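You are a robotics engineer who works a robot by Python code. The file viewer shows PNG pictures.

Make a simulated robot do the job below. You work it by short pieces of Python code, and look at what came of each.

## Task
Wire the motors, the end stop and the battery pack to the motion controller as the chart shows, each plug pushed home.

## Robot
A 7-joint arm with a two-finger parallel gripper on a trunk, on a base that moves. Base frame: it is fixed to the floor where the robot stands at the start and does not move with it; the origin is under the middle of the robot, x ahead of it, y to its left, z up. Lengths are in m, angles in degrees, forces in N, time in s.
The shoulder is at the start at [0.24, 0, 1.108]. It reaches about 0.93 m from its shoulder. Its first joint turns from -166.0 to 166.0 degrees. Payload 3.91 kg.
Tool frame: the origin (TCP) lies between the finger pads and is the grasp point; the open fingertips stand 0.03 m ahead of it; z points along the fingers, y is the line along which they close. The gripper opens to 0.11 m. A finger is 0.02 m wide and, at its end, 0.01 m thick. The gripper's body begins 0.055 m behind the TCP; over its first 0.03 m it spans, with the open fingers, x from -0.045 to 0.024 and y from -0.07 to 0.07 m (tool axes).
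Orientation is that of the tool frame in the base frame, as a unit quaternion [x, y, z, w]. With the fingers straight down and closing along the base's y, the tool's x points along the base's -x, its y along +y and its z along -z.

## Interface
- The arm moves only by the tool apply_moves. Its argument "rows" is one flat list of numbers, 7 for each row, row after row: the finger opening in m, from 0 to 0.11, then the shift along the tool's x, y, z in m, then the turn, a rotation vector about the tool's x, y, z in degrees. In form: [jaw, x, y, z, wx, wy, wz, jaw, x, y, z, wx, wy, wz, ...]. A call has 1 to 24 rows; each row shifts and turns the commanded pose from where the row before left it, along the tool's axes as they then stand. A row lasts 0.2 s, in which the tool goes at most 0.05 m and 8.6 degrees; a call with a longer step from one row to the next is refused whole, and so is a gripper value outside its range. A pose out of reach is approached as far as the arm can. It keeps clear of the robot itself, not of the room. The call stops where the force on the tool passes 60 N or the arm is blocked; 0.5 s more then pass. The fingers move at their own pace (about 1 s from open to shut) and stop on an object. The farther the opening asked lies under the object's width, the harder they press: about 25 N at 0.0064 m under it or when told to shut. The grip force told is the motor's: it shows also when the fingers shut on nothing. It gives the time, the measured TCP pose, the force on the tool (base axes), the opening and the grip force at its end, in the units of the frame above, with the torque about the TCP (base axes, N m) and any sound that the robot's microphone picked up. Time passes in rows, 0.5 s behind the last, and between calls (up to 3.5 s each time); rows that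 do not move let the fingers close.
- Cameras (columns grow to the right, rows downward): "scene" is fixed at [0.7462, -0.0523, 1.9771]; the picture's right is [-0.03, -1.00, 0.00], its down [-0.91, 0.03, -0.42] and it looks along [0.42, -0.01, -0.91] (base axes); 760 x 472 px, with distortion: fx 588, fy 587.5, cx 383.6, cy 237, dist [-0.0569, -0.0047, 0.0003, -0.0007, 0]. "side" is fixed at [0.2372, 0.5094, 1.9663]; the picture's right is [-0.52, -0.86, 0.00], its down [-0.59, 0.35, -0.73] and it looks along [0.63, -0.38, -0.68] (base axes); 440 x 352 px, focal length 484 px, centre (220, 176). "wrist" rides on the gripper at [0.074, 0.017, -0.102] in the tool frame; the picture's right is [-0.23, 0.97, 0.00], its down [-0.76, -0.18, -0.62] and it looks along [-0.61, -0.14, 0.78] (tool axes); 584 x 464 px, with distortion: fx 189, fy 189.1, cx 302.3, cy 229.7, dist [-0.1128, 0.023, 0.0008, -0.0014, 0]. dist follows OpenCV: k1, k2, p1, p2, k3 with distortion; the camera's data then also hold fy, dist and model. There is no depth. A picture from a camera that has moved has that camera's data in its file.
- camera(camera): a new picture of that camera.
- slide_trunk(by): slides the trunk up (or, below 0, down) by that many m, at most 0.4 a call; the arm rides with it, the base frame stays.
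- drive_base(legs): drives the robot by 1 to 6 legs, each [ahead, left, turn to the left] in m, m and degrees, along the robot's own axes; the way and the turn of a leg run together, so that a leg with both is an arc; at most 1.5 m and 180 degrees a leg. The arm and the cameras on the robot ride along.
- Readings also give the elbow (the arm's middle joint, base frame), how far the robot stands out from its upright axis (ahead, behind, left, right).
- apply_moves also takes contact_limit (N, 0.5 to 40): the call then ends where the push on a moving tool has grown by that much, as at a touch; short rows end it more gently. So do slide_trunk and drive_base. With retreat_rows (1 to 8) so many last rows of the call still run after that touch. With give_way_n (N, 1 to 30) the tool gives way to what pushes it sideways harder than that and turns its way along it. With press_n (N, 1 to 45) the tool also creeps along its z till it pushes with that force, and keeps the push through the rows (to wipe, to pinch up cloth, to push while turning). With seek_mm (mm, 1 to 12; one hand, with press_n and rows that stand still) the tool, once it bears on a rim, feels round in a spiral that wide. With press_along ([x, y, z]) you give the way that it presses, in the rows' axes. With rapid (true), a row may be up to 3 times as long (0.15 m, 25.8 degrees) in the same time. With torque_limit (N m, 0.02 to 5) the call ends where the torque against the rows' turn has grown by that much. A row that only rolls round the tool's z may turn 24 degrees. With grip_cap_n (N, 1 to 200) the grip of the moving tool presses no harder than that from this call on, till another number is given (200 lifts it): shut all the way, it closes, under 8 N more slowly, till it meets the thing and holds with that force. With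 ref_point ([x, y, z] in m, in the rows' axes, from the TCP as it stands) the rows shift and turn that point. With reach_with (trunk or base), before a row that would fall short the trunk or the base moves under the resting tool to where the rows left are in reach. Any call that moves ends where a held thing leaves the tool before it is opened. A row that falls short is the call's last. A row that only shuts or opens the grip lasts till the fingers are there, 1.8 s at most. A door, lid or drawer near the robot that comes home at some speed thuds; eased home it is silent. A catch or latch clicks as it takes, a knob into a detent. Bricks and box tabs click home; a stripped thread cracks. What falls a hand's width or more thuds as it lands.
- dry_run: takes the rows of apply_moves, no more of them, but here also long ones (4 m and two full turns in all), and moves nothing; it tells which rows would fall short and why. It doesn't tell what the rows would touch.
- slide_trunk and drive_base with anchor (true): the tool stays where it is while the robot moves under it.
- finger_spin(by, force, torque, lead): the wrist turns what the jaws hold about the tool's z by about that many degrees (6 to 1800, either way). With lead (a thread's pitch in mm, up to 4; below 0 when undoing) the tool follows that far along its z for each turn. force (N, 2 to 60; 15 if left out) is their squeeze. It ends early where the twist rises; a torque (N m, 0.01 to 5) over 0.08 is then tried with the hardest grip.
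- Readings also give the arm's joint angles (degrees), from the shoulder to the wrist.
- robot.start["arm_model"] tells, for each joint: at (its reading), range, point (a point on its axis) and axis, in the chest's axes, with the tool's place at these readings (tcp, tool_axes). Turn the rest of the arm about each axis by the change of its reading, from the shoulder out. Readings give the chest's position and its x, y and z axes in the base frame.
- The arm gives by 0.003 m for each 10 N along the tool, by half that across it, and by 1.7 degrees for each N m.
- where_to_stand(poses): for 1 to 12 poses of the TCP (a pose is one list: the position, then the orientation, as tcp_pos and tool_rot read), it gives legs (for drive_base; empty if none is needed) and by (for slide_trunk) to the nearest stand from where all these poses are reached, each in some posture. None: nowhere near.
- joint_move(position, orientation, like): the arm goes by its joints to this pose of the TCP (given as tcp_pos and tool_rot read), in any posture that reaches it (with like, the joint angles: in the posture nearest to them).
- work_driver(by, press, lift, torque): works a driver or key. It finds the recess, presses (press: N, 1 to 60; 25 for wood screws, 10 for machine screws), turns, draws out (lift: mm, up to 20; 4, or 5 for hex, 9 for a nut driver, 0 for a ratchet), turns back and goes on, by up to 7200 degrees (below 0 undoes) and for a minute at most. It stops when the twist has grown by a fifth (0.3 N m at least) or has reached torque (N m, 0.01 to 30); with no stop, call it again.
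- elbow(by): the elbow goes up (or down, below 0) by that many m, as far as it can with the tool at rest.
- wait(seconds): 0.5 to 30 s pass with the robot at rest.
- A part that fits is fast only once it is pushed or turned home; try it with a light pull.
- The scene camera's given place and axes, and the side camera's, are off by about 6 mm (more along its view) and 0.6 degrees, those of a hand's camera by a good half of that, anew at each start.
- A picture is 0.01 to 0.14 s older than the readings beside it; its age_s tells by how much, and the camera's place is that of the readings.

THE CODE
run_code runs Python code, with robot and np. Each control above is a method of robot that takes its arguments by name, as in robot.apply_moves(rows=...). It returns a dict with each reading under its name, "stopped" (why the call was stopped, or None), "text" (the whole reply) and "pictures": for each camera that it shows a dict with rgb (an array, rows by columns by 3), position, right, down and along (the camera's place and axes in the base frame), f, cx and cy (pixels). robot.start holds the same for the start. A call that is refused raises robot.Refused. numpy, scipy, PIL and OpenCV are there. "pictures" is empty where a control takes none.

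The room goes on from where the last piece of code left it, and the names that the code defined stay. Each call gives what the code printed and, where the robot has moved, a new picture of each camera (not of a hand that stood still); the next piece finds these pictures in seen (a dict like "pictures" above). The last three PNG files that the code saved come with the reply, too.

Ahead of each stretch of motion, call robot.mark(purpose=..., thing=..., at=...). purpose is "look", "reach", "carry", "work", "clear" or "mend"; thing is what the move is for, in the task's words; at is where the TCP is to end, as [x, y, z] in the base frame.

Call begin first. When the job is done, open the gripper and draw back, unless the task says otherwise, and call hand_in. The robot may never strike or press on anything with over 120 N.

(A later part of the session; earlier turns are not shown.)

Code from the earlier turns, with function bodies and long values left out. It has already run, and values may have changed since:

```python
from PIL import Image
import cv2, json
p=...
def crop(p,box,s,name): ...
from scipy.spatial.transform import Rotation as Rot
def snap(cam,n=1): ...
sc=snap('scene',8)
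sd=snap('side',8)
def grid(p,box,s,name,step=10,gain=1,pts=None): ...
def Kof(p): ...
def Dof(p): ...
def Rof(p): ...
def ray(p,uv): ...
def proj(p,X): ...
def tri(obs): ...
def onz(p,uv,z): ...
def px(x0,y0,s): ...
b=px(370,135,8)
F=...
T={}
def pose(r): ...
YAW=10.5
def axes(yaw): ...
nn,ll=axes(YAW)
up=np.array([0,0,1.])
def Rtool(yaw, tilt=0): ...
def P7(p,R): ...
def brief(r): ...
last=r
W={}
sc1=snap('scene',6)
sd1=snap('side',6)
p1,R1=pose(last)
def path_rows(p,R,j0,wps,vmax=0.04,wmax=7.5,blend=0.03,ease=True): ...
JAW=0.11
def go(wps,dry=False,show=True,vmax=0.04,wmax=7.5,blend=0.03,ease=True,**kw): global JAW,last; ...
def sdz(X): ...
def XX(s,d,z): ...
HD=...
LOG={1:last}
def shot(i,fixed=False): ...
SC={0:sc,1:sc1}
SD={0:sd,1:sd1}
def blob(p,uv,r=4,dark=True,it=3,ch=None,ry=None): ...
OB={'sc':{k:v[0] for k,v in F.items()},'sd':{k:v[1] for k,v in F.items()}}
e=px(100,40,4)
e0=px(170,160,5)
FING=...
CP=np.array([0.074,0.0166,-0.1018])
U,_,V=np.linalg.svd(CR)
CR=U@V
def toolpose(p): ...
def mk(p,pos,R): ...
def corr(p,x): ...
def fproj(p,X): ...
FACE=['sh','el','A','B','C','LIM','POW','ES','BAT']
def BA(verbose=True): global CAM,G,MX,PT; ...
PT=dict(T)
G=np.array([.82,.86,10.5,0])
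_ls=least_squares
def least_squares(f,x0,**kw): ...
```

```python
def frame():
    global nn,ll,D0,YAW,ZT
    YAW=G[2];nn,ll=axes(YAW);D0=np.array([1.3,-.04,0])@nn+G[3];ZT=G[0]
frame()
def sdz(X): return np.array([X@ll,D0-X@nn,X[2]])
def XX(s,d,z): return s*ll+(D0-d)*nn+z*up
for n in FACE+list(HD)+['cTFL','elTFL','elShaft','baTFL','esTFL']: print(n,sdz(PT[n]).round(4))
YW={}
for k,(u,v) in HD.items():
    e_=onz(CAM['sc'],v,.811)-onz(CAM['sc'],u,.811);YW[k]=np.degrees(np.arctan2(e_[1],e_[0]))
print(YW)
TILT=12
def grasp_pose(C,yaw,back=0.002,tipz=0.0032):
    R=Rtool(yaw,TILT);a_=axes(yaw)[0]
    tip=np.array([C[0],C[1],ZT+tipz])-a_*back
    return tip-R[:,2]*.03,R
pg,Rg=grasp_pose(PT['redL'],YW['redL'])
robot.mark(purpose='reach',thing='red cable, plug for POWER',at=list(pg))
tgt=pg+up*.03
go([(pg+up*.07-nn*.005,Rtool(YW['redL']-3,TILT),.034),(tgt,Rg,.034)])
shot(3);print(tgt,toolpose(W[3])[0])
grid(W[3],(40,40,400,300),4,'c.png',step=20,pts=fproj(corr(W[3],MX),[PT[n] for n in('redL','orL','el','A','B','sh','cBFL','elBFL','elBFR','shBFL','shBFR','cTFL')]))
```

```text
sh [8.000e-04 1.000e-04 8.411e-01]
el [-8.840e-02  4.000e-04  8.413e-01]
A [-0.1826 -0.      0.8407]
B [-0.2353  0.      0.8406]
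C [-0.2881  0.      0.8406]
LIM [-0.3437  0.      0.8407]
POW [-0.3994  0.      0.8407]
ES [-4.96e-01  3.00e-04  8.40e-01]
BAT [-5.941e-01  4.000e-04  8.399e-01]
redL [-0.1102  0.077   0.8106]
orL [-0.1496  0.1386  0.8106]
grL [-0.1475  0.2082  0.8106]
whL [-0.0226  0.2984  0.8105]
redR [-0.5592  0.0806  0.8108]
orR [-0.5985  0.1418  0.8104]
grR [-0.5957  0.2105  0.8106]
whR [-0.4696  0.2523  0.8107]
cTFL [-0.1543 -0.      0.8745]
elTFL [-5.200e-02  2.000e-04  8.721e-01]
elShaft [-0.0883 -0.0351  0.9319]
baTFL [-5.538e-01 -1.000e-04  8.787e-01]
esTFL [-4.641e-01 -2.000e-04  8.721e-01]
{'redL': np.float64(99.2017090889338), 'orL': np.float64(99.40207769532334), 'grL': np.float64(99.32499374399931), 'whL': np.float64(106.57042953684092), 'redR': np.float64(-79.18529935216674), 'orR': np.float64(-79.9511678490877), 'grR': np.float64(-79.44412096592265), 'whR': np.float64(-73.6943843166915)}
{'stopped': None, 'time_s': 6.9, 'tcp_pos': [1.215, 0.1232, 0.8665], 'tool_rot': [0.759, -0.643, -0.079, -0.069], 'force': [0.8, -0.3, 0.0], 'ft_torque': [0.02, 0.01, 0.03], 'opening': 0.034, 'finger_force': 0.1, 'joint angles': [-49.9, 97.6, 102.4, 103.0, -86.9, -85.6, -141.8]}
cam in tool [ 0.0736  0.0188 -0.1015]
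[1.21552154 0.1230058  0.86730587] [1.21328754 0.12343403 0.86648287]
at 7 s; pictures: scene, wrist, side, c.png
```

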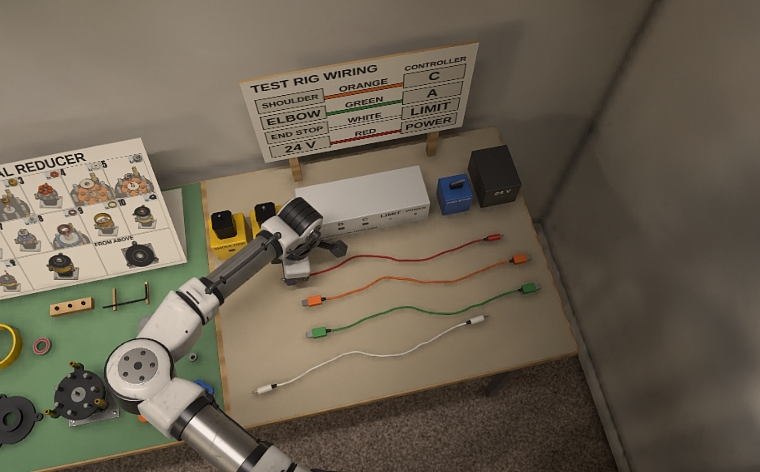

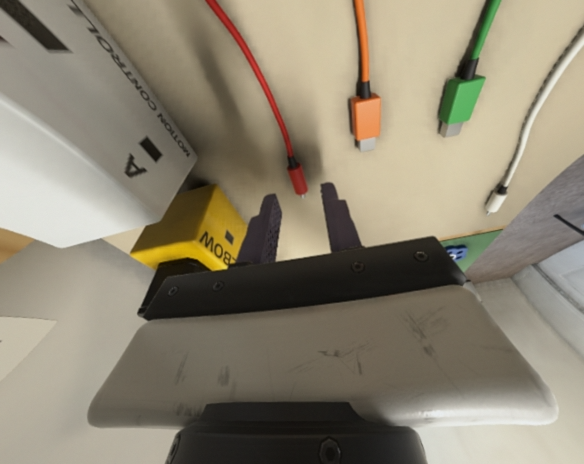

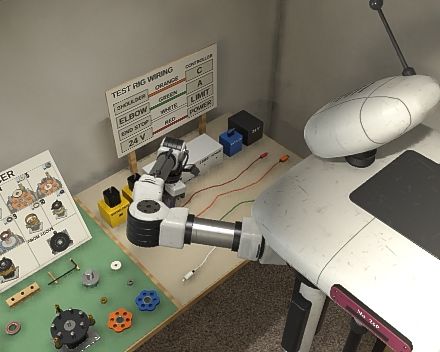

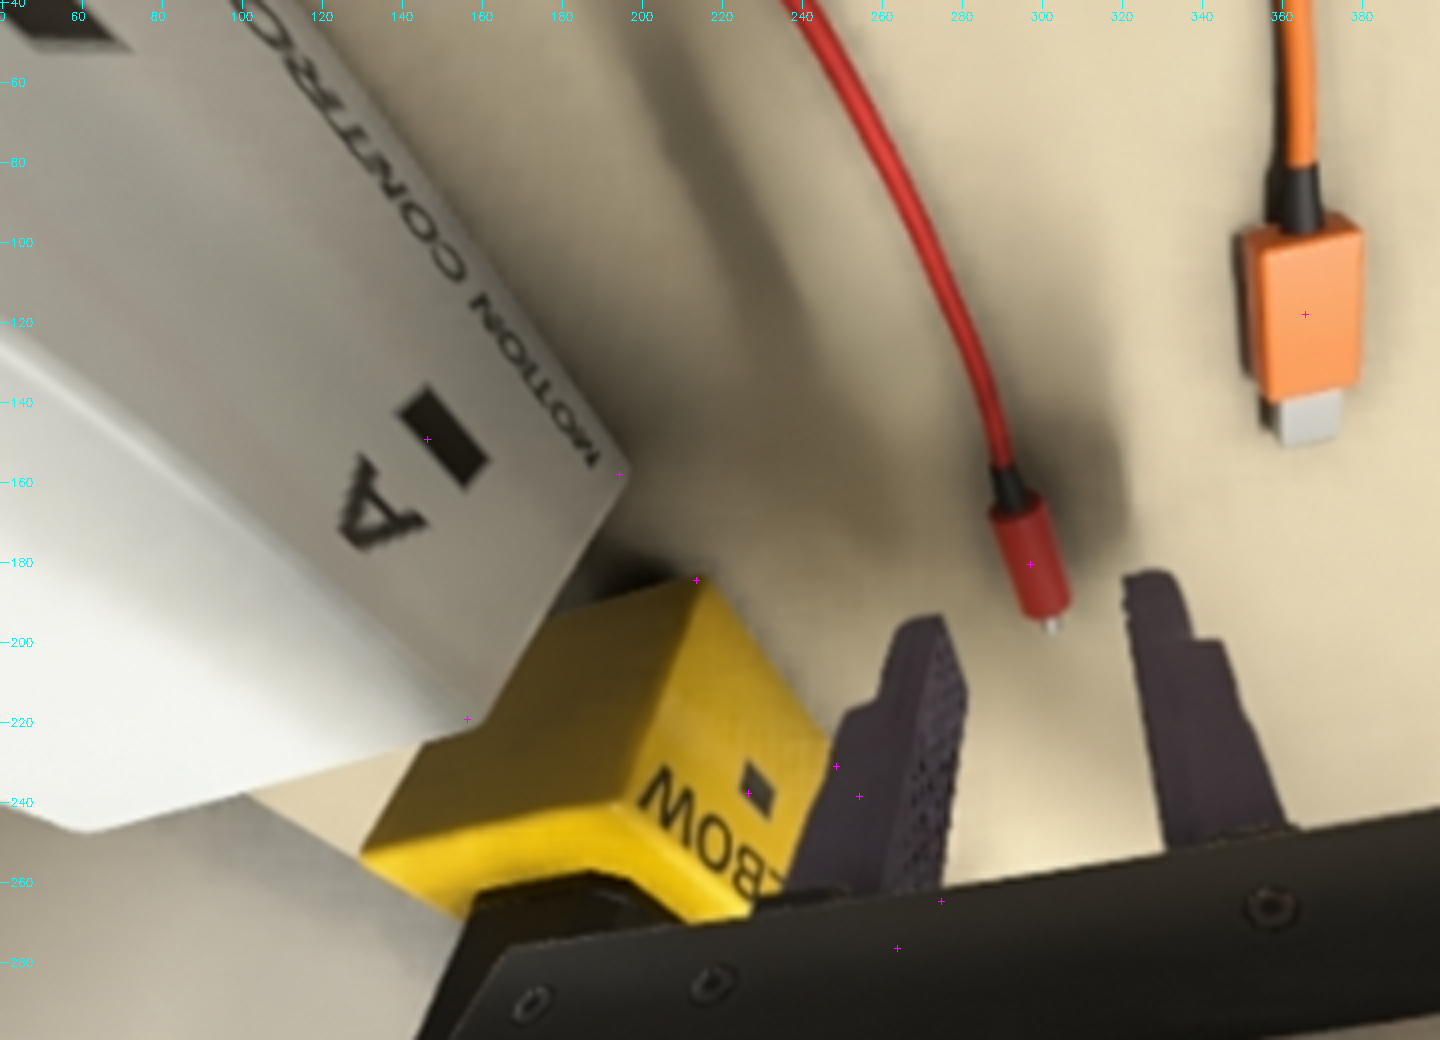

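```python
e=px(40,40,4)
def quad(a,b,c,d):
    a,b,c,d=[np.r_[v,1.] for v in(a,b,c,d)];x=np.cross(np.cross(a,c),np.cross(b,d));return tuple(x[:2]/x[2])
OB[3]={'redL':e(1031,560),'orL':e(1306,317),'A':quad(e(426,383),e(493,460),e(466,492),e(394,413)),'el':blob(W[3],e(758,790),6,ry=9),'cBFL':e(631,471),'cTFL':e(482,726),'elBFR':e(708,574),'elTFR':e(618,803),'cTBL':e(88,833),'whL':(495.5,201.5)}
FING+=[((.01,-.017,.03),e(943,613)),((-.01,-.017,.03),e(969,690)),((.01,.017,.03),e(1121,575))]
BA(False);frame()
for n in FACE+list(HD): print(n,PT[n].round(4),sdz(PT[n]).round(4))
print(last['text'])
for k in(1,2,3): print(k,LOG[k]['tcp_pos'],toolpose(W[k])[0].round(4))
```

```text
cost 37.54111475063965 351 G [ 0.8034  0.8399 11.3072  0.0252] [0.001  0.0009 0.2078 0.0011]
sc [ 0.001  -0.0021  0.0062  0.0084 -0.0026 -0.007 ] sd [-0.0053  0.0032  0.0054 -0.0057  0.0003 -0.0007] 
wrist [ 0.0009  0.0009  0.001  -0.0038  0.0107 -0.0029] [0.0004 0.0004 0.0006 0.0027 0.0022 0.0024]
1 [ 0.0003  0.0001  0.0001 -0.0002  0.0002 -0.0008]
2 [ 0.0004 -0.0006 -0.0001  0.0008  0.0003  0.0018]
3 [-0.0004  0.0002 -0.0005 -0.0002  0.0003 -0.0006]
sc rms 0.23 []
sd rms 0.3 []
1 rms 0.31 []
2 rms 0.49 [('cTFL', np.float64(1.3))]
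3 rms 0.29 []
sh [1.2666 0.2556 0.8404] [ 0.0023 -0.      0.8404]
el [1.2838 0.1682 0.8404] [-8.680e-02  3.000e-04  8.404e-01]
A [1.3025 0.0759 0.8399] [-0.1809  0.      0.8399]
B [1.3128 0.0244 0.8399] [-0.2335  0.      0.8399]
C [ 1.3232 -0.0272  0.8399] [-0.2861 -0.      0.8399]
LIM [ 1.334  -0.0817  0.8399] [-0.3417  0.      0.8399]
POW [ 1.345  -0.1362  0.8399] [-0.3973  0.      0.8399]
ES [ 1.3635 -0.2308  0.8392] [-4.937e-01  3.000e-04  8.392e-01]
BAT [ 1.3827 -0.3268  0.8391] [-5.915e-01  4.000e-04  8.391e-01]
redL [1.2141 0.1317 0.8086] [-0.1089  0.0758  0.8086]
orL [1.1608 0.0811 0.8094] [-0.1481  0.1379  0.8094]
grL [1.092  0.0695 0.8095] [-0.146   0.2077  0.8095]
whL [0.9797 0.1745 0.8089] [-0.021   0.2973  0.8089]
redR [ 1.2977 -0.3085  0.8093] [-0.557   0.0801  0.8093]
orR [ 1.2455 -0.3591  0.8088] [-0.5963  0.1412  0.8088]
grR [ 1.1778 -0.3698  0.809 ] [-0.5936  0.2098  0.809 ]
whR [ 1.112  -0.2546  0.8094] [-0.4677  0.2516  0.8094]
time_s: 6.9
tcp_pos: [1.215, 0.1232, 0.8665]
tool_rot: [0.759, -0.643, -0.079, -0.069]
force: [0.8, -0.3, 0.0]
ft_torque: [0.02, 0.01, 0.03]
opening: 0.034
finger_force: 0.1
joint angles: [-49.9, 97.6, 102.4, 103.0, -86.9, -85.6, -141.8]
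elbow: [0.9333, 0.2836, 1.1479]
joints allow a turn about the tool's z of: [310.0, -30.0]
trunk travel left (down, up): [-0.623, 0.06]
robot x, y, heading: [0.492, -0.0535, 10.5]
stands out: [0.799, 0.34, 0.34, 0.34]
chest position: [0.6284, -0.0279, 1.109]
chest axes: [[0.9829, 0.184, 0.0002], [-0.184, 0.9829, 0.0], [-0.0001, -0.0001, 1.0]]
1 [0.9911, 0.3118, 1.0878] [0.9918 0.3114 1.0881]
2 [1.1269, 0.1675, 0.9701] [1.1274 0.1681 0.97  ]
3 [1.215, 0.1232, 0.8665] [1.2133 0.1234 0.8665]
at 7 s; pictures: none, as the robot has not moved
```

```python
def tool_from_cam(c):
    ct=corr(mk(c,CP,CR),MX);R=Rof(c)@Rof(ct).T;return c['position']-R@ct['position'],R
def camtool(): return corr(mk(W[1],CP,CR),MX)
CUR=None
def cur():
    w=robot.camera(camera='wrist')['pictures']['wrist'];p,R=toolpose(w)
    return (p+np.array(last['tcp_pos']))/2,R
def go(wps,dry=False,show=True,vmax=0.04,wmax=7.5,blend=0.03,ease=True,frm=None,pre=[],post=[],**kw):
    global last,JAW
    p,R=frm or cur()
    rows=list(pre)+path_rows(p,R,JAW,wps,vmax,wmax,blend,ease)+list(post)
    if dry:
        print(len(rows)//7,'rows',robot.dry_run(rows=rows[:168])['text']);return
    for i in range(0,len(rows),168):
        last=robot.apply_moves(rows=rows[i:i+168],**kw)
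        if last['stopped']: break
    JAW=rows[-7]
    if show: brief(last)
    return last
def rows_(rows,**kw):
    global last,JAW
    last=robot.apply_moves(rows=[float(v) for v in rows],**kw);JAW=rows[-7];brief(last);return last
pg,Rg=grasp_pose(PT['redL'],YW['redL'],tipz=.003)
print(pg)
go([(pg,Rg,.034)],frm=tool_from_cam(CAM[3]),vmax=.015,contact_limit=4)
if not last['stopped']: rows_([0,0,0,0,0,0,0])
shot(4);print(last['pictures'].keys(),toolpose(W[4])[0])
grid(W[4],(250,140,360,250),10,'c.png',gain=1.5)
```

```text
[1.21539411 0.1236151  0.83576249]
{'stopped': None, 'time_s': 8.5, 'tcp_pos': [1.2153, 0.1228, 0.8345], 'tool_rot': [0.757, -0.644, -0.082, -0.067], 'force': [0.2, 0.0, -0.1], 'ft_torque': [0.04, -0.01, -0.01], 'opening': 0.034, 'finger_force': 0.1, 'joint angles': [-49.1, 94.6, 104.7, 101.6, -84.0, -84.3, -141.7]}
{'stopped': None, 'time_s': 9.3, 'tcp_pos': [1.2153, 0.1227, 0.8345], 'tool_rot': [0.757, -0.644, -0.082, -0.067], 'force': [0.3, 0.0, 0.3], 'ft_torque': [0.01, 0.0, -0.01], 'opening': 0.0118, 'finger_force': 25.0, 'joint angles': [-49.1, 94.6, 104.7, 101.6, -84.1, -84.3, -141.7]}
cam in tool [ 0.0732  0.0163 -0.1017]
dict_keys([]) [1.2155283  0.12343816 0.8344484 ]
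at 9 s; pictures: scene, wrist, side, c.png
```

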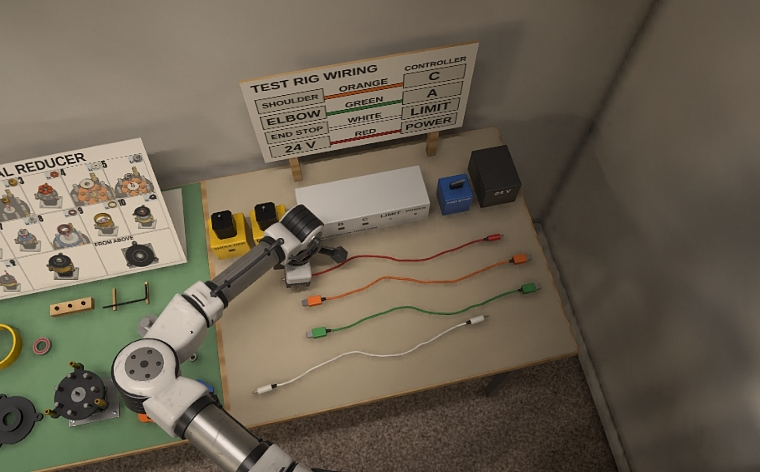

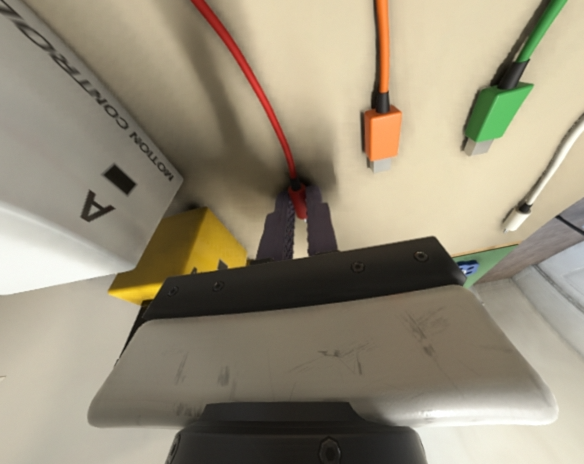

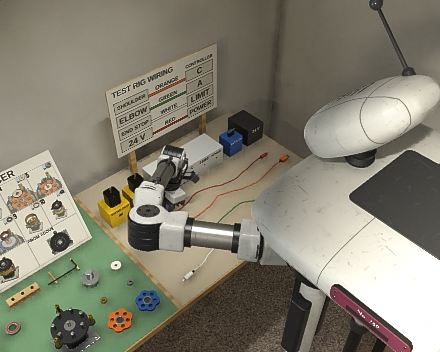

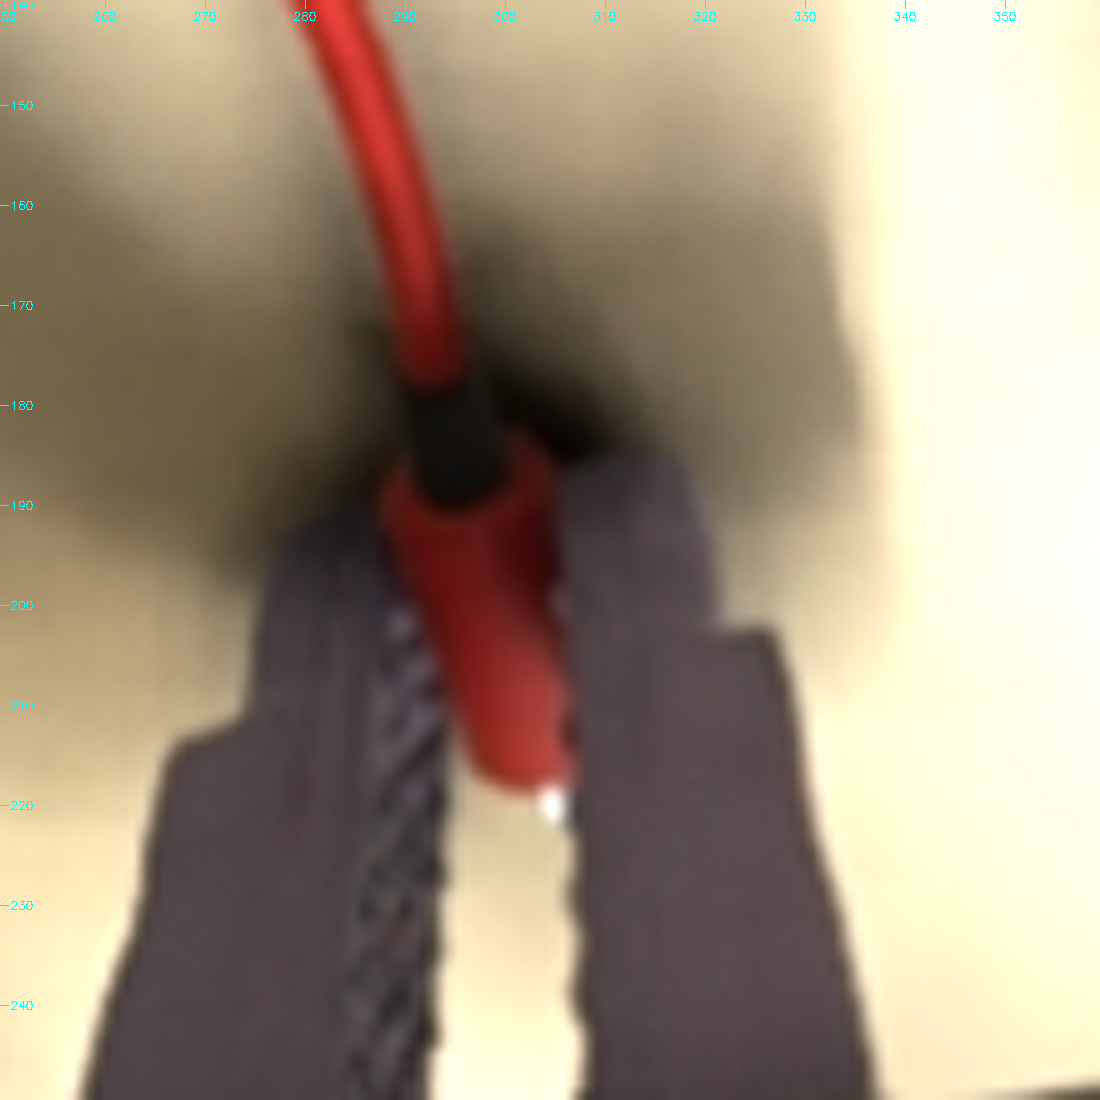

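```python
grid(W[4],(60,70,420,310),4,'a.png',step=20,pts=fproj(corr(W[4],MX),[PT[n] for n in('redL','orL','A','cBFL','elBFR','cTFL')]))
def cyl(x0,x1,r,n=48):
    t=np.linspace(0,2*np.pi,n,endpoint=False);return np.array([[x,r*np.cos(a),r*np.sin(a)] for x in(x0,x1) for a in t])
def box(x0,x1,w,h): return np.array([[x,y,z] for x in(x0,x1) for y in(-w/2,w/2) for z in(-h/2,h/2)])
def Rplug(yaw,pitch=0,roll=0): return Rot.from_euler('ZYX',[yaw,pitch,roll],degrees=True).as_matrix()
def overlay(cam,parts,boxx,s,gain=1,pts=None,step=10):
    im=grid(cam,boxx,s,None,gain=gain,pts=pts,step=step)
    for P in parts:
        uv=fproj(cam,P);q=((uv-boxx[:2]+.5)*s-.5)*16
        h=cv2.convexHull(q.astype(np.int32));cv2.polylines(im,[h],True,(0,255,255),1,cv2.LINE_AA,4)
    return im
def around(cam,X,hw,hh=None):
    u,v=fproj(cam,X)[0];hh=hh or hw;u=int(np.clip(u,hw,cam['rgb'].shape[1]-hw));v=int(np.clip(v,hh,cam['rgb'].shape[0]-hh));return (u-hw,v-hh,u+hw,v+hh)
RED=[cyl(-.0145,.0145,.006),cyl(.0145,.024,.00275)]
place=lambda parts,C,R:[P@R.T+C for P in parts]
ims=[overlay(c_,place(RED,PT['redL'],Rplug(YW['redL'])),around(c_,PT['redL'],24,30),10,gain=1.2) for c_ in(CAM[2],CAM[3],corr(W[4],MX))]
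Image.fromarray(np.hstack(ims)).save('b.png')
```

```text
at 9 s; pictures: a.png, b.png
```

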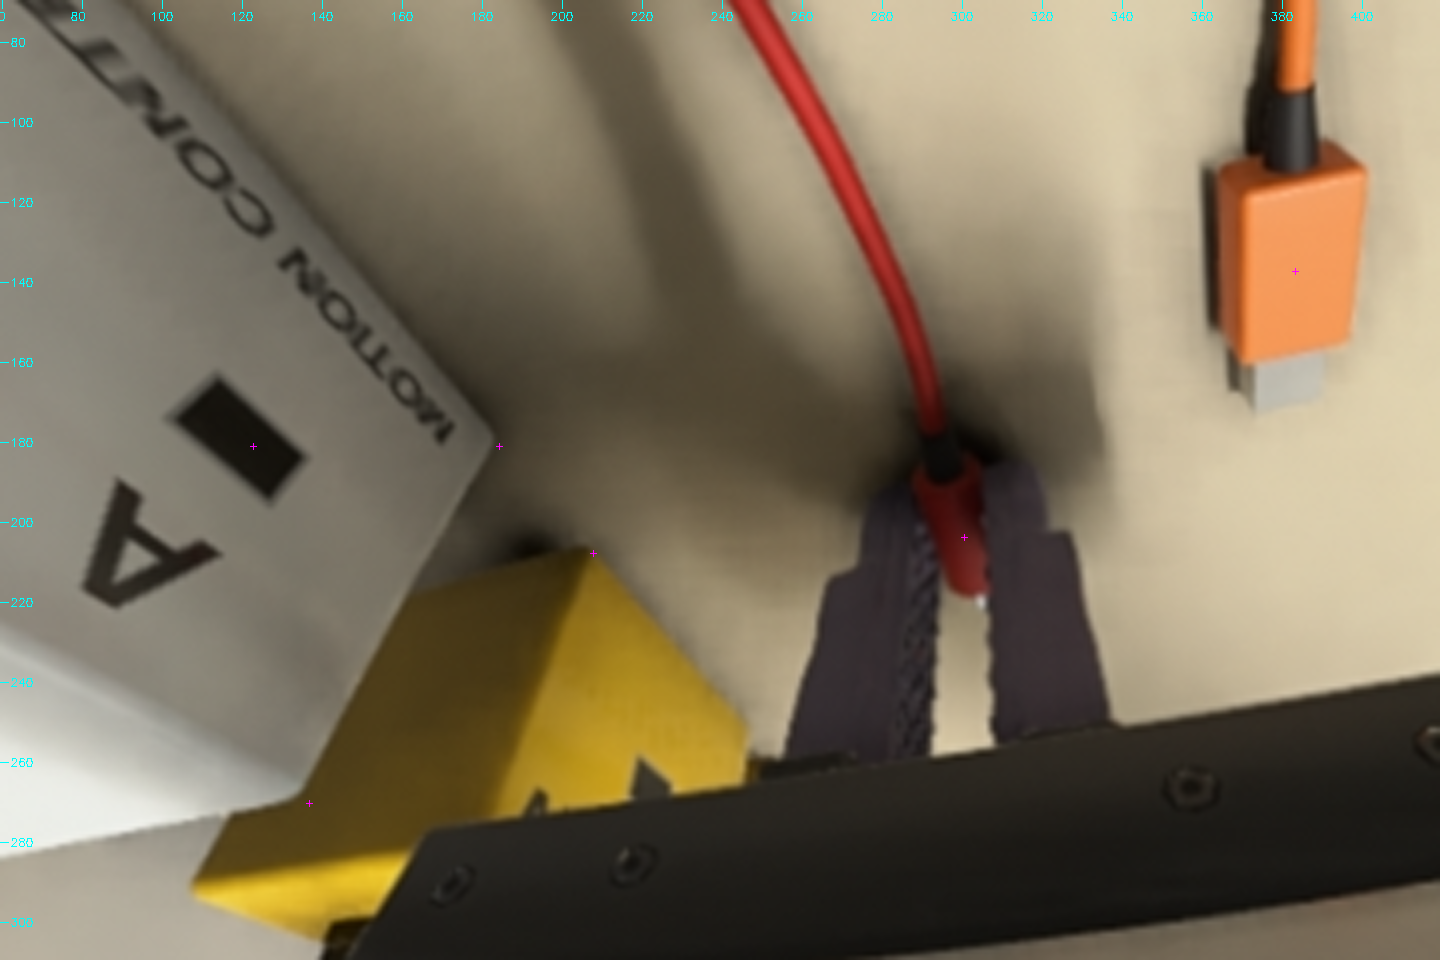

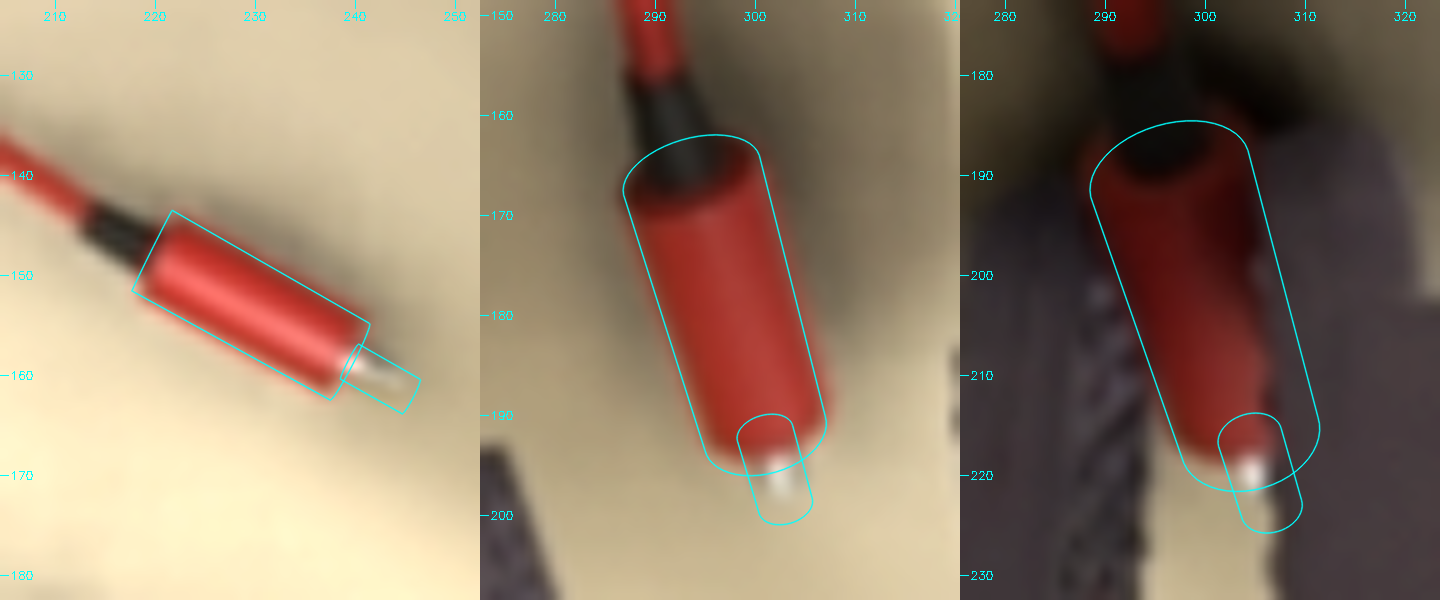

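```python
e=px(60,70,4)
OB[4]={'A':quad(e(217,372),e(309,458),e(271,504),e(168,416)),'cBFL':e(496,438),'cTFL':e(301,797),'elBFR':e(589,546),'elBFL':e(750,722),
 'o1':e(1245,193),'o2':e(1367,168),'o3':e(1351,343),'o4':e(1240,365),'m1':e(1256,412),'m2':e(1324,398)}
e=px(40,40,4);OB[3].pop('orL');OB[3].pop('redL')
OB[3].update({'o1':e(1263,249),'o2':e(1363,229),'o3':e(1359,384),'o4':e(1266,402),'m1':e(1283,446),'m2':e(1340,435)})
e=px(100,40,4)
OB[2].update({'o1':e(409,219),'o2':e(438,159),'o3':e(529,219),'o4':e(501,276),'m1':e(548,290),'m2':e(565,255)})
BA(False);frame()
for n in FACE+['o1','o2','o3','o4','m1','m2','redL']: print(n,PT[n].round(4),sdz(PT[n]).round(4))
for k in(1,2,3,4): print(k,LOG[k]['tcp_pos'],toolpose(W[k])[0].round(4),tool_from_cam(CAM[k])[0].round(4))
def onface(c,uv,d=0):
    o,r=ray(c,uv);return o+r*(D0-d-o@nn)/(r@nn)
e=px(60,70,4)
print([sdz(onface(CAM[4],e(*q))).round(4) for q in[(217,372),(309,458),(271,504),(168,416)]])
print([sdz(onface(CAM[4],e(*q))).round(4) for q in[(217,364),(316,458),(271,512),(158,416)]])
Rs=Rtool(YAW,TILT)
p,R=cur()
wps=[(p+up*.05,R,0),(XX(-.27,.075,.90),Rtool(55,TILT),0),(XX(-.397,.058,.868),Rs,0)]
go(wps,dry=True)
```

```text
Traceback (most recent call last):
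  File "code15", line 9, in <module>
    BA(False);frame()
    ~~^^^^^^^
  File "code9", line 41, in BA
    X0=[PT[n] if n in PT else onz(sc,OB['sc'][n],.83) for n in names]
                                     ~~~~~~~~^^^
KeyError: 'm1'
at 9 s; pictures: none, as the robot has not moved
```

```python
for n in OB[4]:
    if n not in PT: PT[n]=onz(corr(W[4],MX),OB[4][n],.811)
BA(False);frame()
for n in FACE+['o1','o2','o3','o4','m1','m2','redL']: print(n,PT[n].round(4),sdz(PT[n]).round(4))
for k in(1,2,3,4): print(k,LOG[k]['tcp_pos'],toolpose(W[k])[0].round(4),tool_from_cam(CAM[k])[0].round(4))
def onface(c,uv,d=0):
    o,r=ray(c,uv);return o+r*(D0-d-o@nn)/(r@nn)
e=px(60,70,4)
print([sdz(onface(CAM[4],e(*q))).round(4) for q in[(217,372),(309,458),(271,504),(168,416)]])
Rs=Rtool(YAW,TILT)
p,R=cur()
wps=[(p+up*.05,R,0),(XX(-.27,.075,.90),Rtool(55,TILT),0),(XX(-.397,.058,.868),Rs,0)]
go(wps,dry=True)
im=grid(W[4],(90,150,150,205),14,'a.png',gain=1.6)
```

```text
cost 48.53096147123977 399 G [ 0.8028  0.84   11.2252  0.025 ] [0.0009 0.0008 0.2031 0.001 ]
sc [ 0.0002 -0.0027  0.005   0.0079 -0.0013 -0.006 ] sd [-0.006   0.0035  0.004  -0.0054  0.0011  0.0002] 
wrist [ 0.001   0.0007  0.001  -0.0049  0.0097 -0.0024] [0.0004 0.0004 0.0006 0.0025 0.0022 0.0023]
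1 [ 0.0003 -0.      0.0002  0.      0.0003 -0.0005]
2 [ 0.0002 -0.0008 -0.0005  0.0016  0.0002  0.0012]
3 [-0.0008  0.0001 -0.0005  0.     -0.0003  0.0003]
4 [ 0.0002  0.0005  0.0003 -0.0013  0.0002 -0.0006]
sc rms 0.25 []
sd rms 0.32 []
1 rms 0.34 []
2 rms 0.51 [('cTFL', np.float64(1.3))]
3 rms 0.35 []
4 rms 0.47 [('elBFL', np.float64(1.4))]
sh [1.2669 0.2551 0.8403] [0.0036 0.     0.8403]
el [1.2841 0.1676 0.8403] [-8.560e-02  2.000e-04  8.403e-01]
A [1.3026 0.0754 0.84  ] [-1.796e-01  1.000e-04  8.400e-01]
B [1.3128 0.0237 0.84  ] [-0.2324  0.      0.84  ]
C [ 1.3231 -0.028   0.84  ] [-0.285  0.     0.84 ]
LIM [ 1.3339 -0.0826  0.84  ] [-0.3407  0.      0.84  ]
POW [ 1.3448 -0.1372  0.84  ] [-0.3963  0.      0.84  ]
ES [ 1.3633 -0.2318  0.8394] [-4.928e-01  3.000e-04  8.394e-01]
BAT [ 1.3823 -0.3279  0.8393] [-5.907e-01  4.000e-04  8.393e-01]
o1 [1.172  0.0687 0.8129] [-0.1608  0.1294  0.8129]
o2 [1.1544 0.0665 0.8106] [-0.1595  0.1471  0.8106]
o3 [1.1496 0.0927 0.8123] [-0.1329  0.1467  0.8123]
o4 [1.1676 0.0954 0.8129] [-0.1337  0.1285  0.8129]
m1 [1.1618 0.1066 0.8101] [-0.1216  0.1321  0.8101]
m2 [1.1503 0.1044 0.8104] [-0.1215  0.1438  0.8104]
redL [1.2137 0.1312 0.8088] [-0.1076  0.0763  0.8088]
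1 [0.9911, 0.3118, 1.0878] [0.9918 0.3114 1.0881] [0.9919 0.3118 1.0879]
2 [1.1269, 0.1675, 0.9701] [1.1274 0.1681 0.97  ] [1.1265 0.1675 0.9696]
3 [1.215, 0.1232, 0.8665] [1.2133 0.1234 0.8665] [1.2142 0.123  0.8668]
4 [1.2153, 0.1227, 0.8345] [1.2155 0.1234 0.8344] [1.2153 0.1241 0.8347]
[array([-0.1865,  0.    ,  0.8352]), array([-0.1726,  0.    ,  0.8353]), array([-0.1727, -0.    ,  0.8449]), array([-0.1866,  0.    ,  0.8447])]
14 rows every row is in reach
at 9 s; pictures: scene, wrist, side, a.png
```

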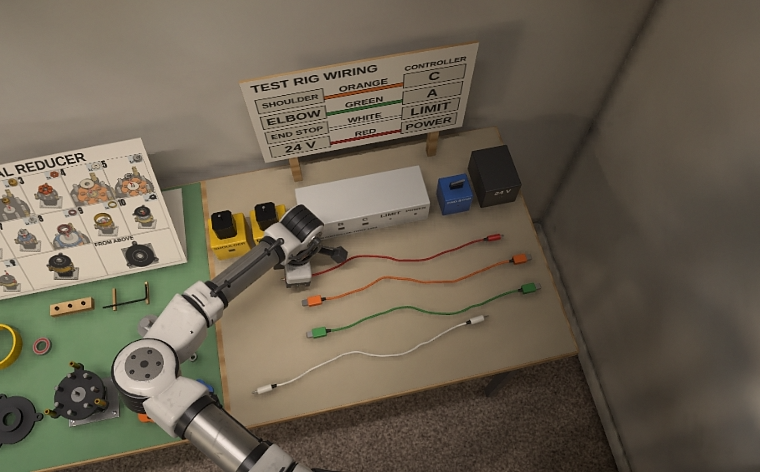

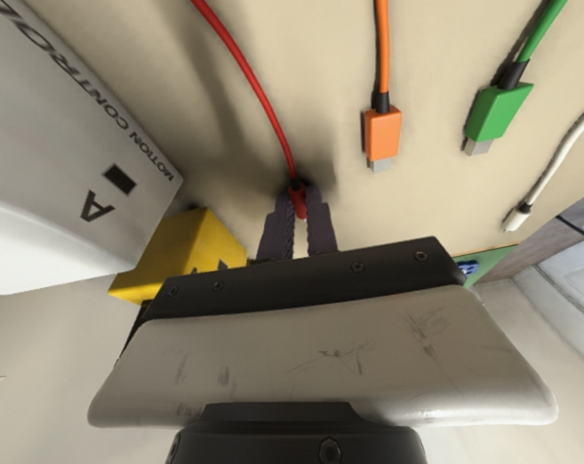

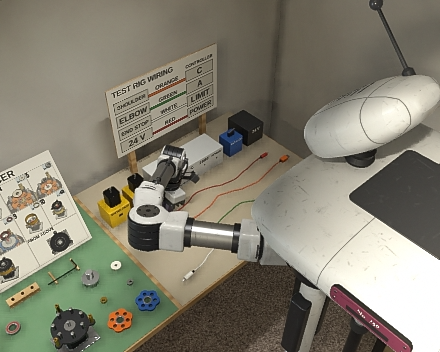

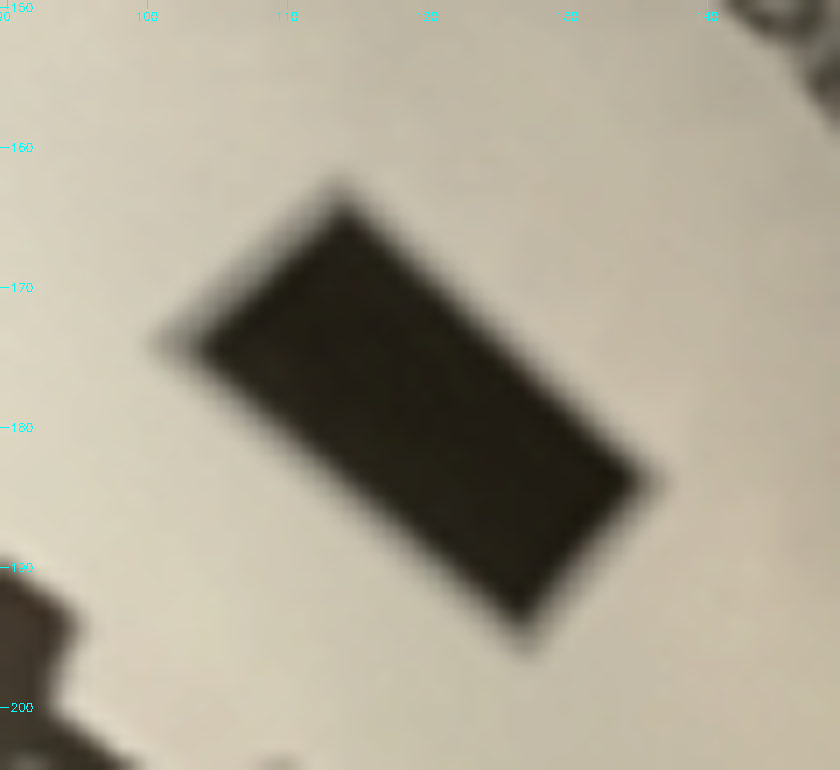

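```python
p4,R4=tool_from_cam(CAM[4])
# plug frame in the tool
RPT=R4.T@Rplug(YW['redL']); C_t=R4.T@(np.r_[PT['redL'][:2],ZT+.0065]-p4); print(C_t,RPT[:,0])
robot.mark(purpose='carry',thing='red cable plug to POWER',at=list(XX(-.396,.05,.866)))
wps=[(p+up*.05,R,0),(XX(-.27,.07,.895),Rtool(50,TILT),0),(XX(-.396,.052,.866),Rs,0)]
go(wps)
shot(5,True)
grid(W[5],(120,120,480,290),4,'a.png',step=20,pts=fproj(corr(W[5],MX),[PT[n] for n in FACE[3:]]))
grid(W[5],(260,165,350,265),10,'c.png',gain=1.3)
```

```text
[-0.00174183  0.00034655  0.02634344] [-9.77623946e-01 -7.15140742e-05  2.10360205e-01]
{'stopped': None, 'time_s': 12.6, 'tcp_pos': [1.2931, -0.147, 0.8652], 'tool_rot': [-0.097, 0.99, 0.013, 0.106], 'force': [0.0, 0.5, 0.5], 'ft_torque': [0.0, -0.02, 0.03], 'opening': 0.0118, 'finger_force': 25.2, 'joint angles': [-19.8, 94.7, 100.3, 93.5, -82.1, -76.4, -76.0]}
cam in tool [ 0.073   0.0172 -0.1047]
at 13 s; pictures: scene, wrist, side, a.png, c.png
```

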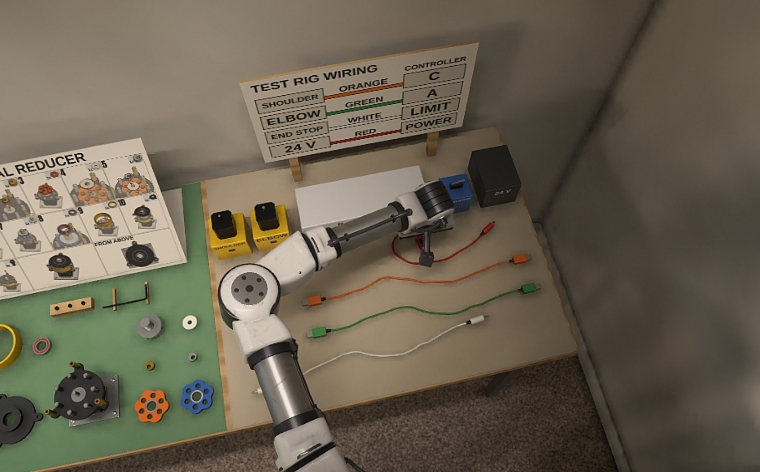

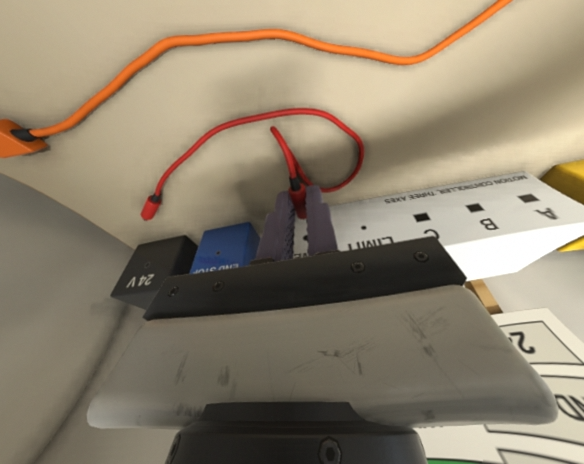

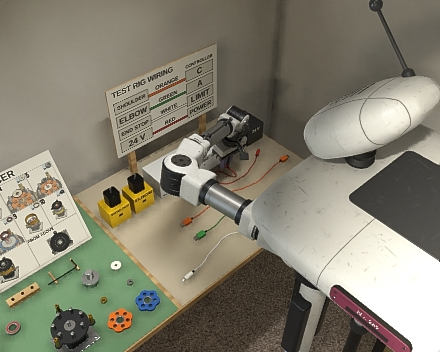

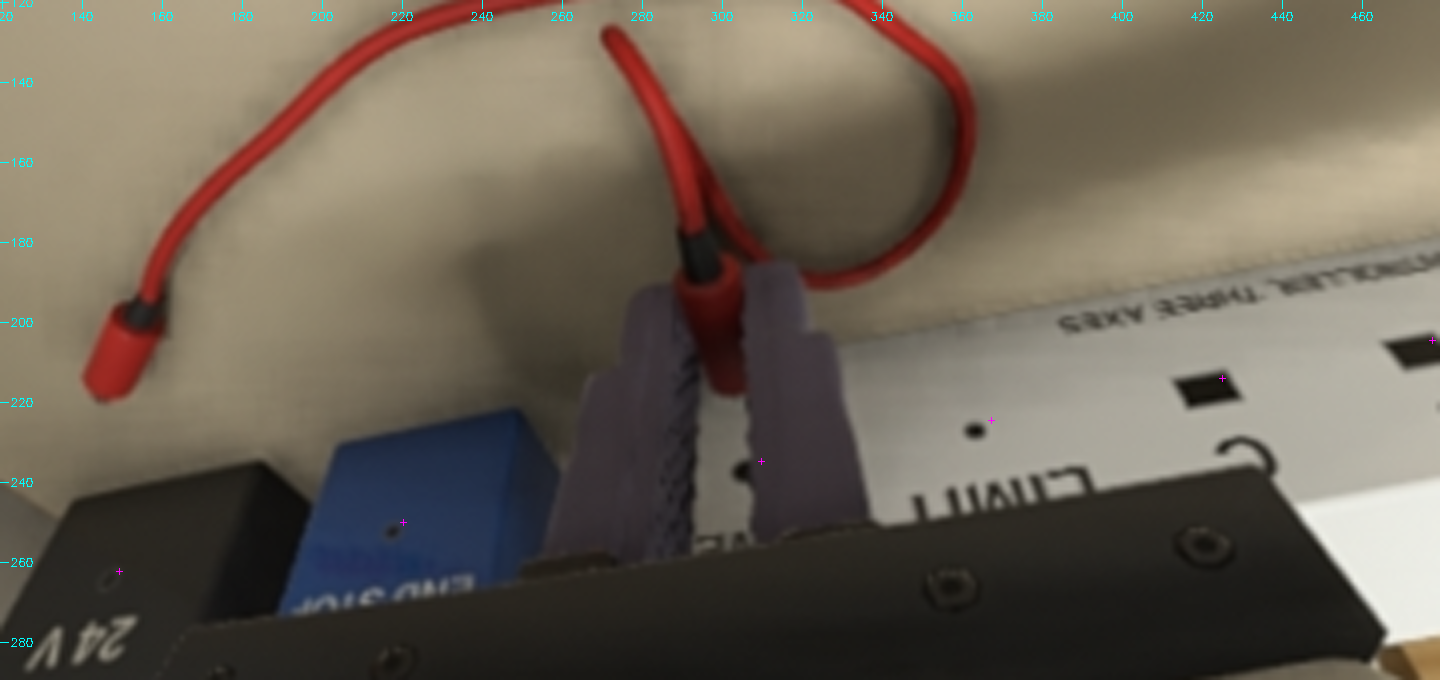

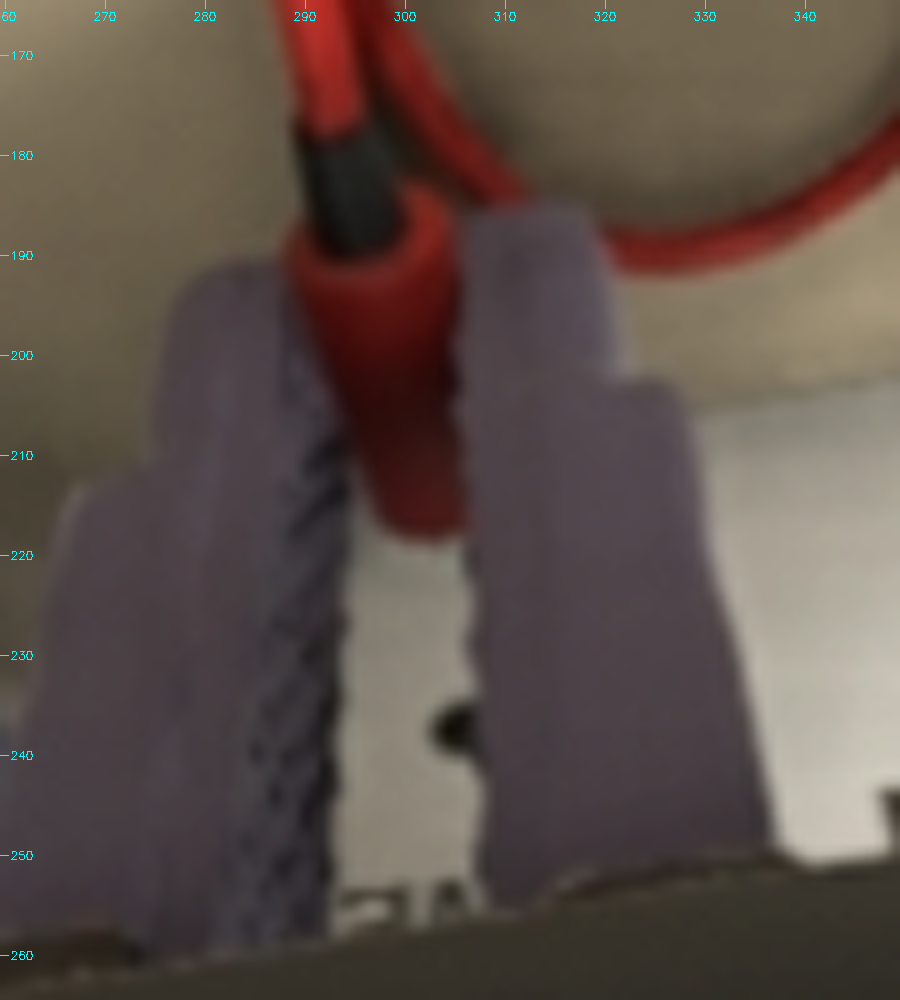

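```python
e=px(120,120,4)
OB[5]={'LIM':blob(W[5],e(975,430),4.5),'C':blob(W[5],e(1207,389),11,ry=7),'B':blob(W[5],(475,207.5),13,ry=7),'A':blob(W[5],(529,198.5),14,ry=7),'ES':blob(W[5],e(393,531),3.5,ch=2),'BAT':e(108,580),
 'esBFL':e(518,407),'esBFR':e(337,445),'baBFL':e(262,459),'cBFL':(526.5,170.5)}
OB[5].pop('cBFL')
for k in (2,):
    for n in('o2',):OB[k].pop(n,None)
def fixcam(p,rd,w=.7):
    """camera pose rebuilt from a blend of the tcp reading and the picture's own pose"""
    if 'raw' not in p: p['raw']=np.array(p['position'])
    R=Rof(p)@CR.T; p['position']=(1-w)*p['raw']+w*(np.array(rd['tcp_pos'])+R@CP)
for k in W:
    fixcam(W[k],LOG[k]);R_=Rof(W[k])@CR.T
    print(k,(W[k]['raw']-R_@CP-LOG[k]['tcp_pos']).round(4),Rot.from_matrix(R_@pose(LOG[k])[1].T).as_rotvec(degrees=True).round(2))
BA(False);frame()
for n in FACE: print(n,PT[n].round(4),sdz(PT[n]).round(4))
for k in W: print(k,LOG[k]['tcp_pos'],toolpose(W[k])[0].round(4),tool_from_cam(CAM[k])[0].round(4))
p5,R5=tool_from_cam(CAM[5]);p4,R4=tool_from_cam(CAM[4])
C_t=R4.T@(np.r_[PT['redL'][:2],ZT+.0065]-p4);print(C_t);C_t[1]=0
RED=[cyl(-.014,.014,.0065),cyl(.014,.0235,.00275)]
def ring(X,r): return X+np.array([r*np.cos(t)*ll+r*np.sin(t)*up for t in np.linspace(0,6.28,40)])
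im=overlay(CAM[5],place(RED,p5+R5@C_t,R5@RPT)+[ring(PT['POW'],.003),ring(PT['LIM'],.002)],(270,170,380,260),12,gain=1.3);Image.fromarray(im).save('a.png')
print('tip',sdz(p5+R5@(C_t+RPT[:,0]*.0235)),R5@RPT[:,0]@np.array([ll,nn,up]).T)
```

```text
1 [ 0.0007 -0.0004  0.0003] [ 0.01  0.   -0.  ]
2 [ 0.0005  0.0006 -0.0001] [ 0.13  0.04 -0.08]
3 [-0.0017  0.0002 -0.    ] [ 0.09 -0.11 -0.2 ]
4 [ 0.0002  0.0007 -0.0001] [-0.09  0.04 -0.07]
5 [0.0001 0.0003 0.0028] [-0.08  0.15 -0.1 ]
cost 54.08387341236533 421 G [ 0.8021  0.8394 11.2873  0.0265] [0.0008 0.0007 0.1388 0.0006]
sc [ 0.0018 -0.003  -0.0017  0.0086 -0.001  -0.0069] sd [-0.0055  0.0036 -0.0027 -0.0046  0.0014 -0.0004] 
wrist [ 0.0012  0.0006  0.0003 -0.0063  0.0089 -0.004 ] [0.0003 0.0004 0.0005 0.0024 0.0016 0.0016]
1 [ 0.0004 -0.      0.0001  0.      0.0004 -0.0002]
2 [ 0.0001 -0.0007 -0.0005  0.0014 -0.0002  0.0012]
3 [-0.0005 -0.0004 -0.0009  0.0007 -0.      0.0006]
4 [-0.0005  0.0001  0.0003 -0.001  -0.0005 -0.0005]
5 [ 0.0009 -0.0001 -0.0004 -0.      0.001  -0.0009]
sc rms 0.27 []
sd rms 0.33 []
1 rms 0.3 []
2 rms 0.54 [('cTFL', np.float64(1.4))]
3 rms 0.33 []
4 rms 0.43 [('elBFL', np.float64(1.2))]
5 rms 0.23 []
sh [1.2681 0.2551 0.8397] [0.002  0.     0.8397]
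el [1.2853 0.1672 0.84  ] [-8.76e-02  3.00e-04  8.40e-01]
A [1.3041 0.0745 0.8395] [-1.822e-01  1.000e-04  8.395e-01]
B [1.3145 0.0222 0.8394] [-0.2355  0.      0.8394]
C [ 1.325  -0.0299  0.8393] [-0.2887 -0.      0.8393]
LIM [ 1.3359 -0.085   0.8393] [-0.3448  0.      0.8393]
POW [ 1.3468 -0.1395  0.8394] [-0.4004  0.      0.8394]
ES [ 1.3654 -0.2348  0.8393] [-4.975e-01  5.000e-04  8.393e-01]
BAT [ 1.3841 -0.3315  0.8399] [-0.596   0.001   0.8399]
1 [0.9911, 0.3118, 1.0878] [0.9913 0.3117 1.0879] [0.9913 0.3121 1.0878]
2 [1.1269, 0.1675, 0.9701] [1.1271 0.1677 0.9701] [1.1263 0.1671 0.9697]
3 [1.215, 0.1232, 0.8665] [1.2145 0.1233 0.8665] [1.2149 0.1222 0.8667]
4 [1.2153, 0.1227, 0.8345] [1.2154 0.1229 0.8345] [1.216  0.1233 0.8344]
5 [1.2931, -0.147, 0.8652] [ 1.2931 -0.1469  0.866 ] [ 1.2928 -0.1459  0.8663]
[-0.00177934  0.00016078  0.02678861]
tip [-0.39604694  0.02341191  0.84044275] [-1.51632530e-03  9.99998466e-01 -8.76299314e-04]
at 13 s; pictures: a.png
```

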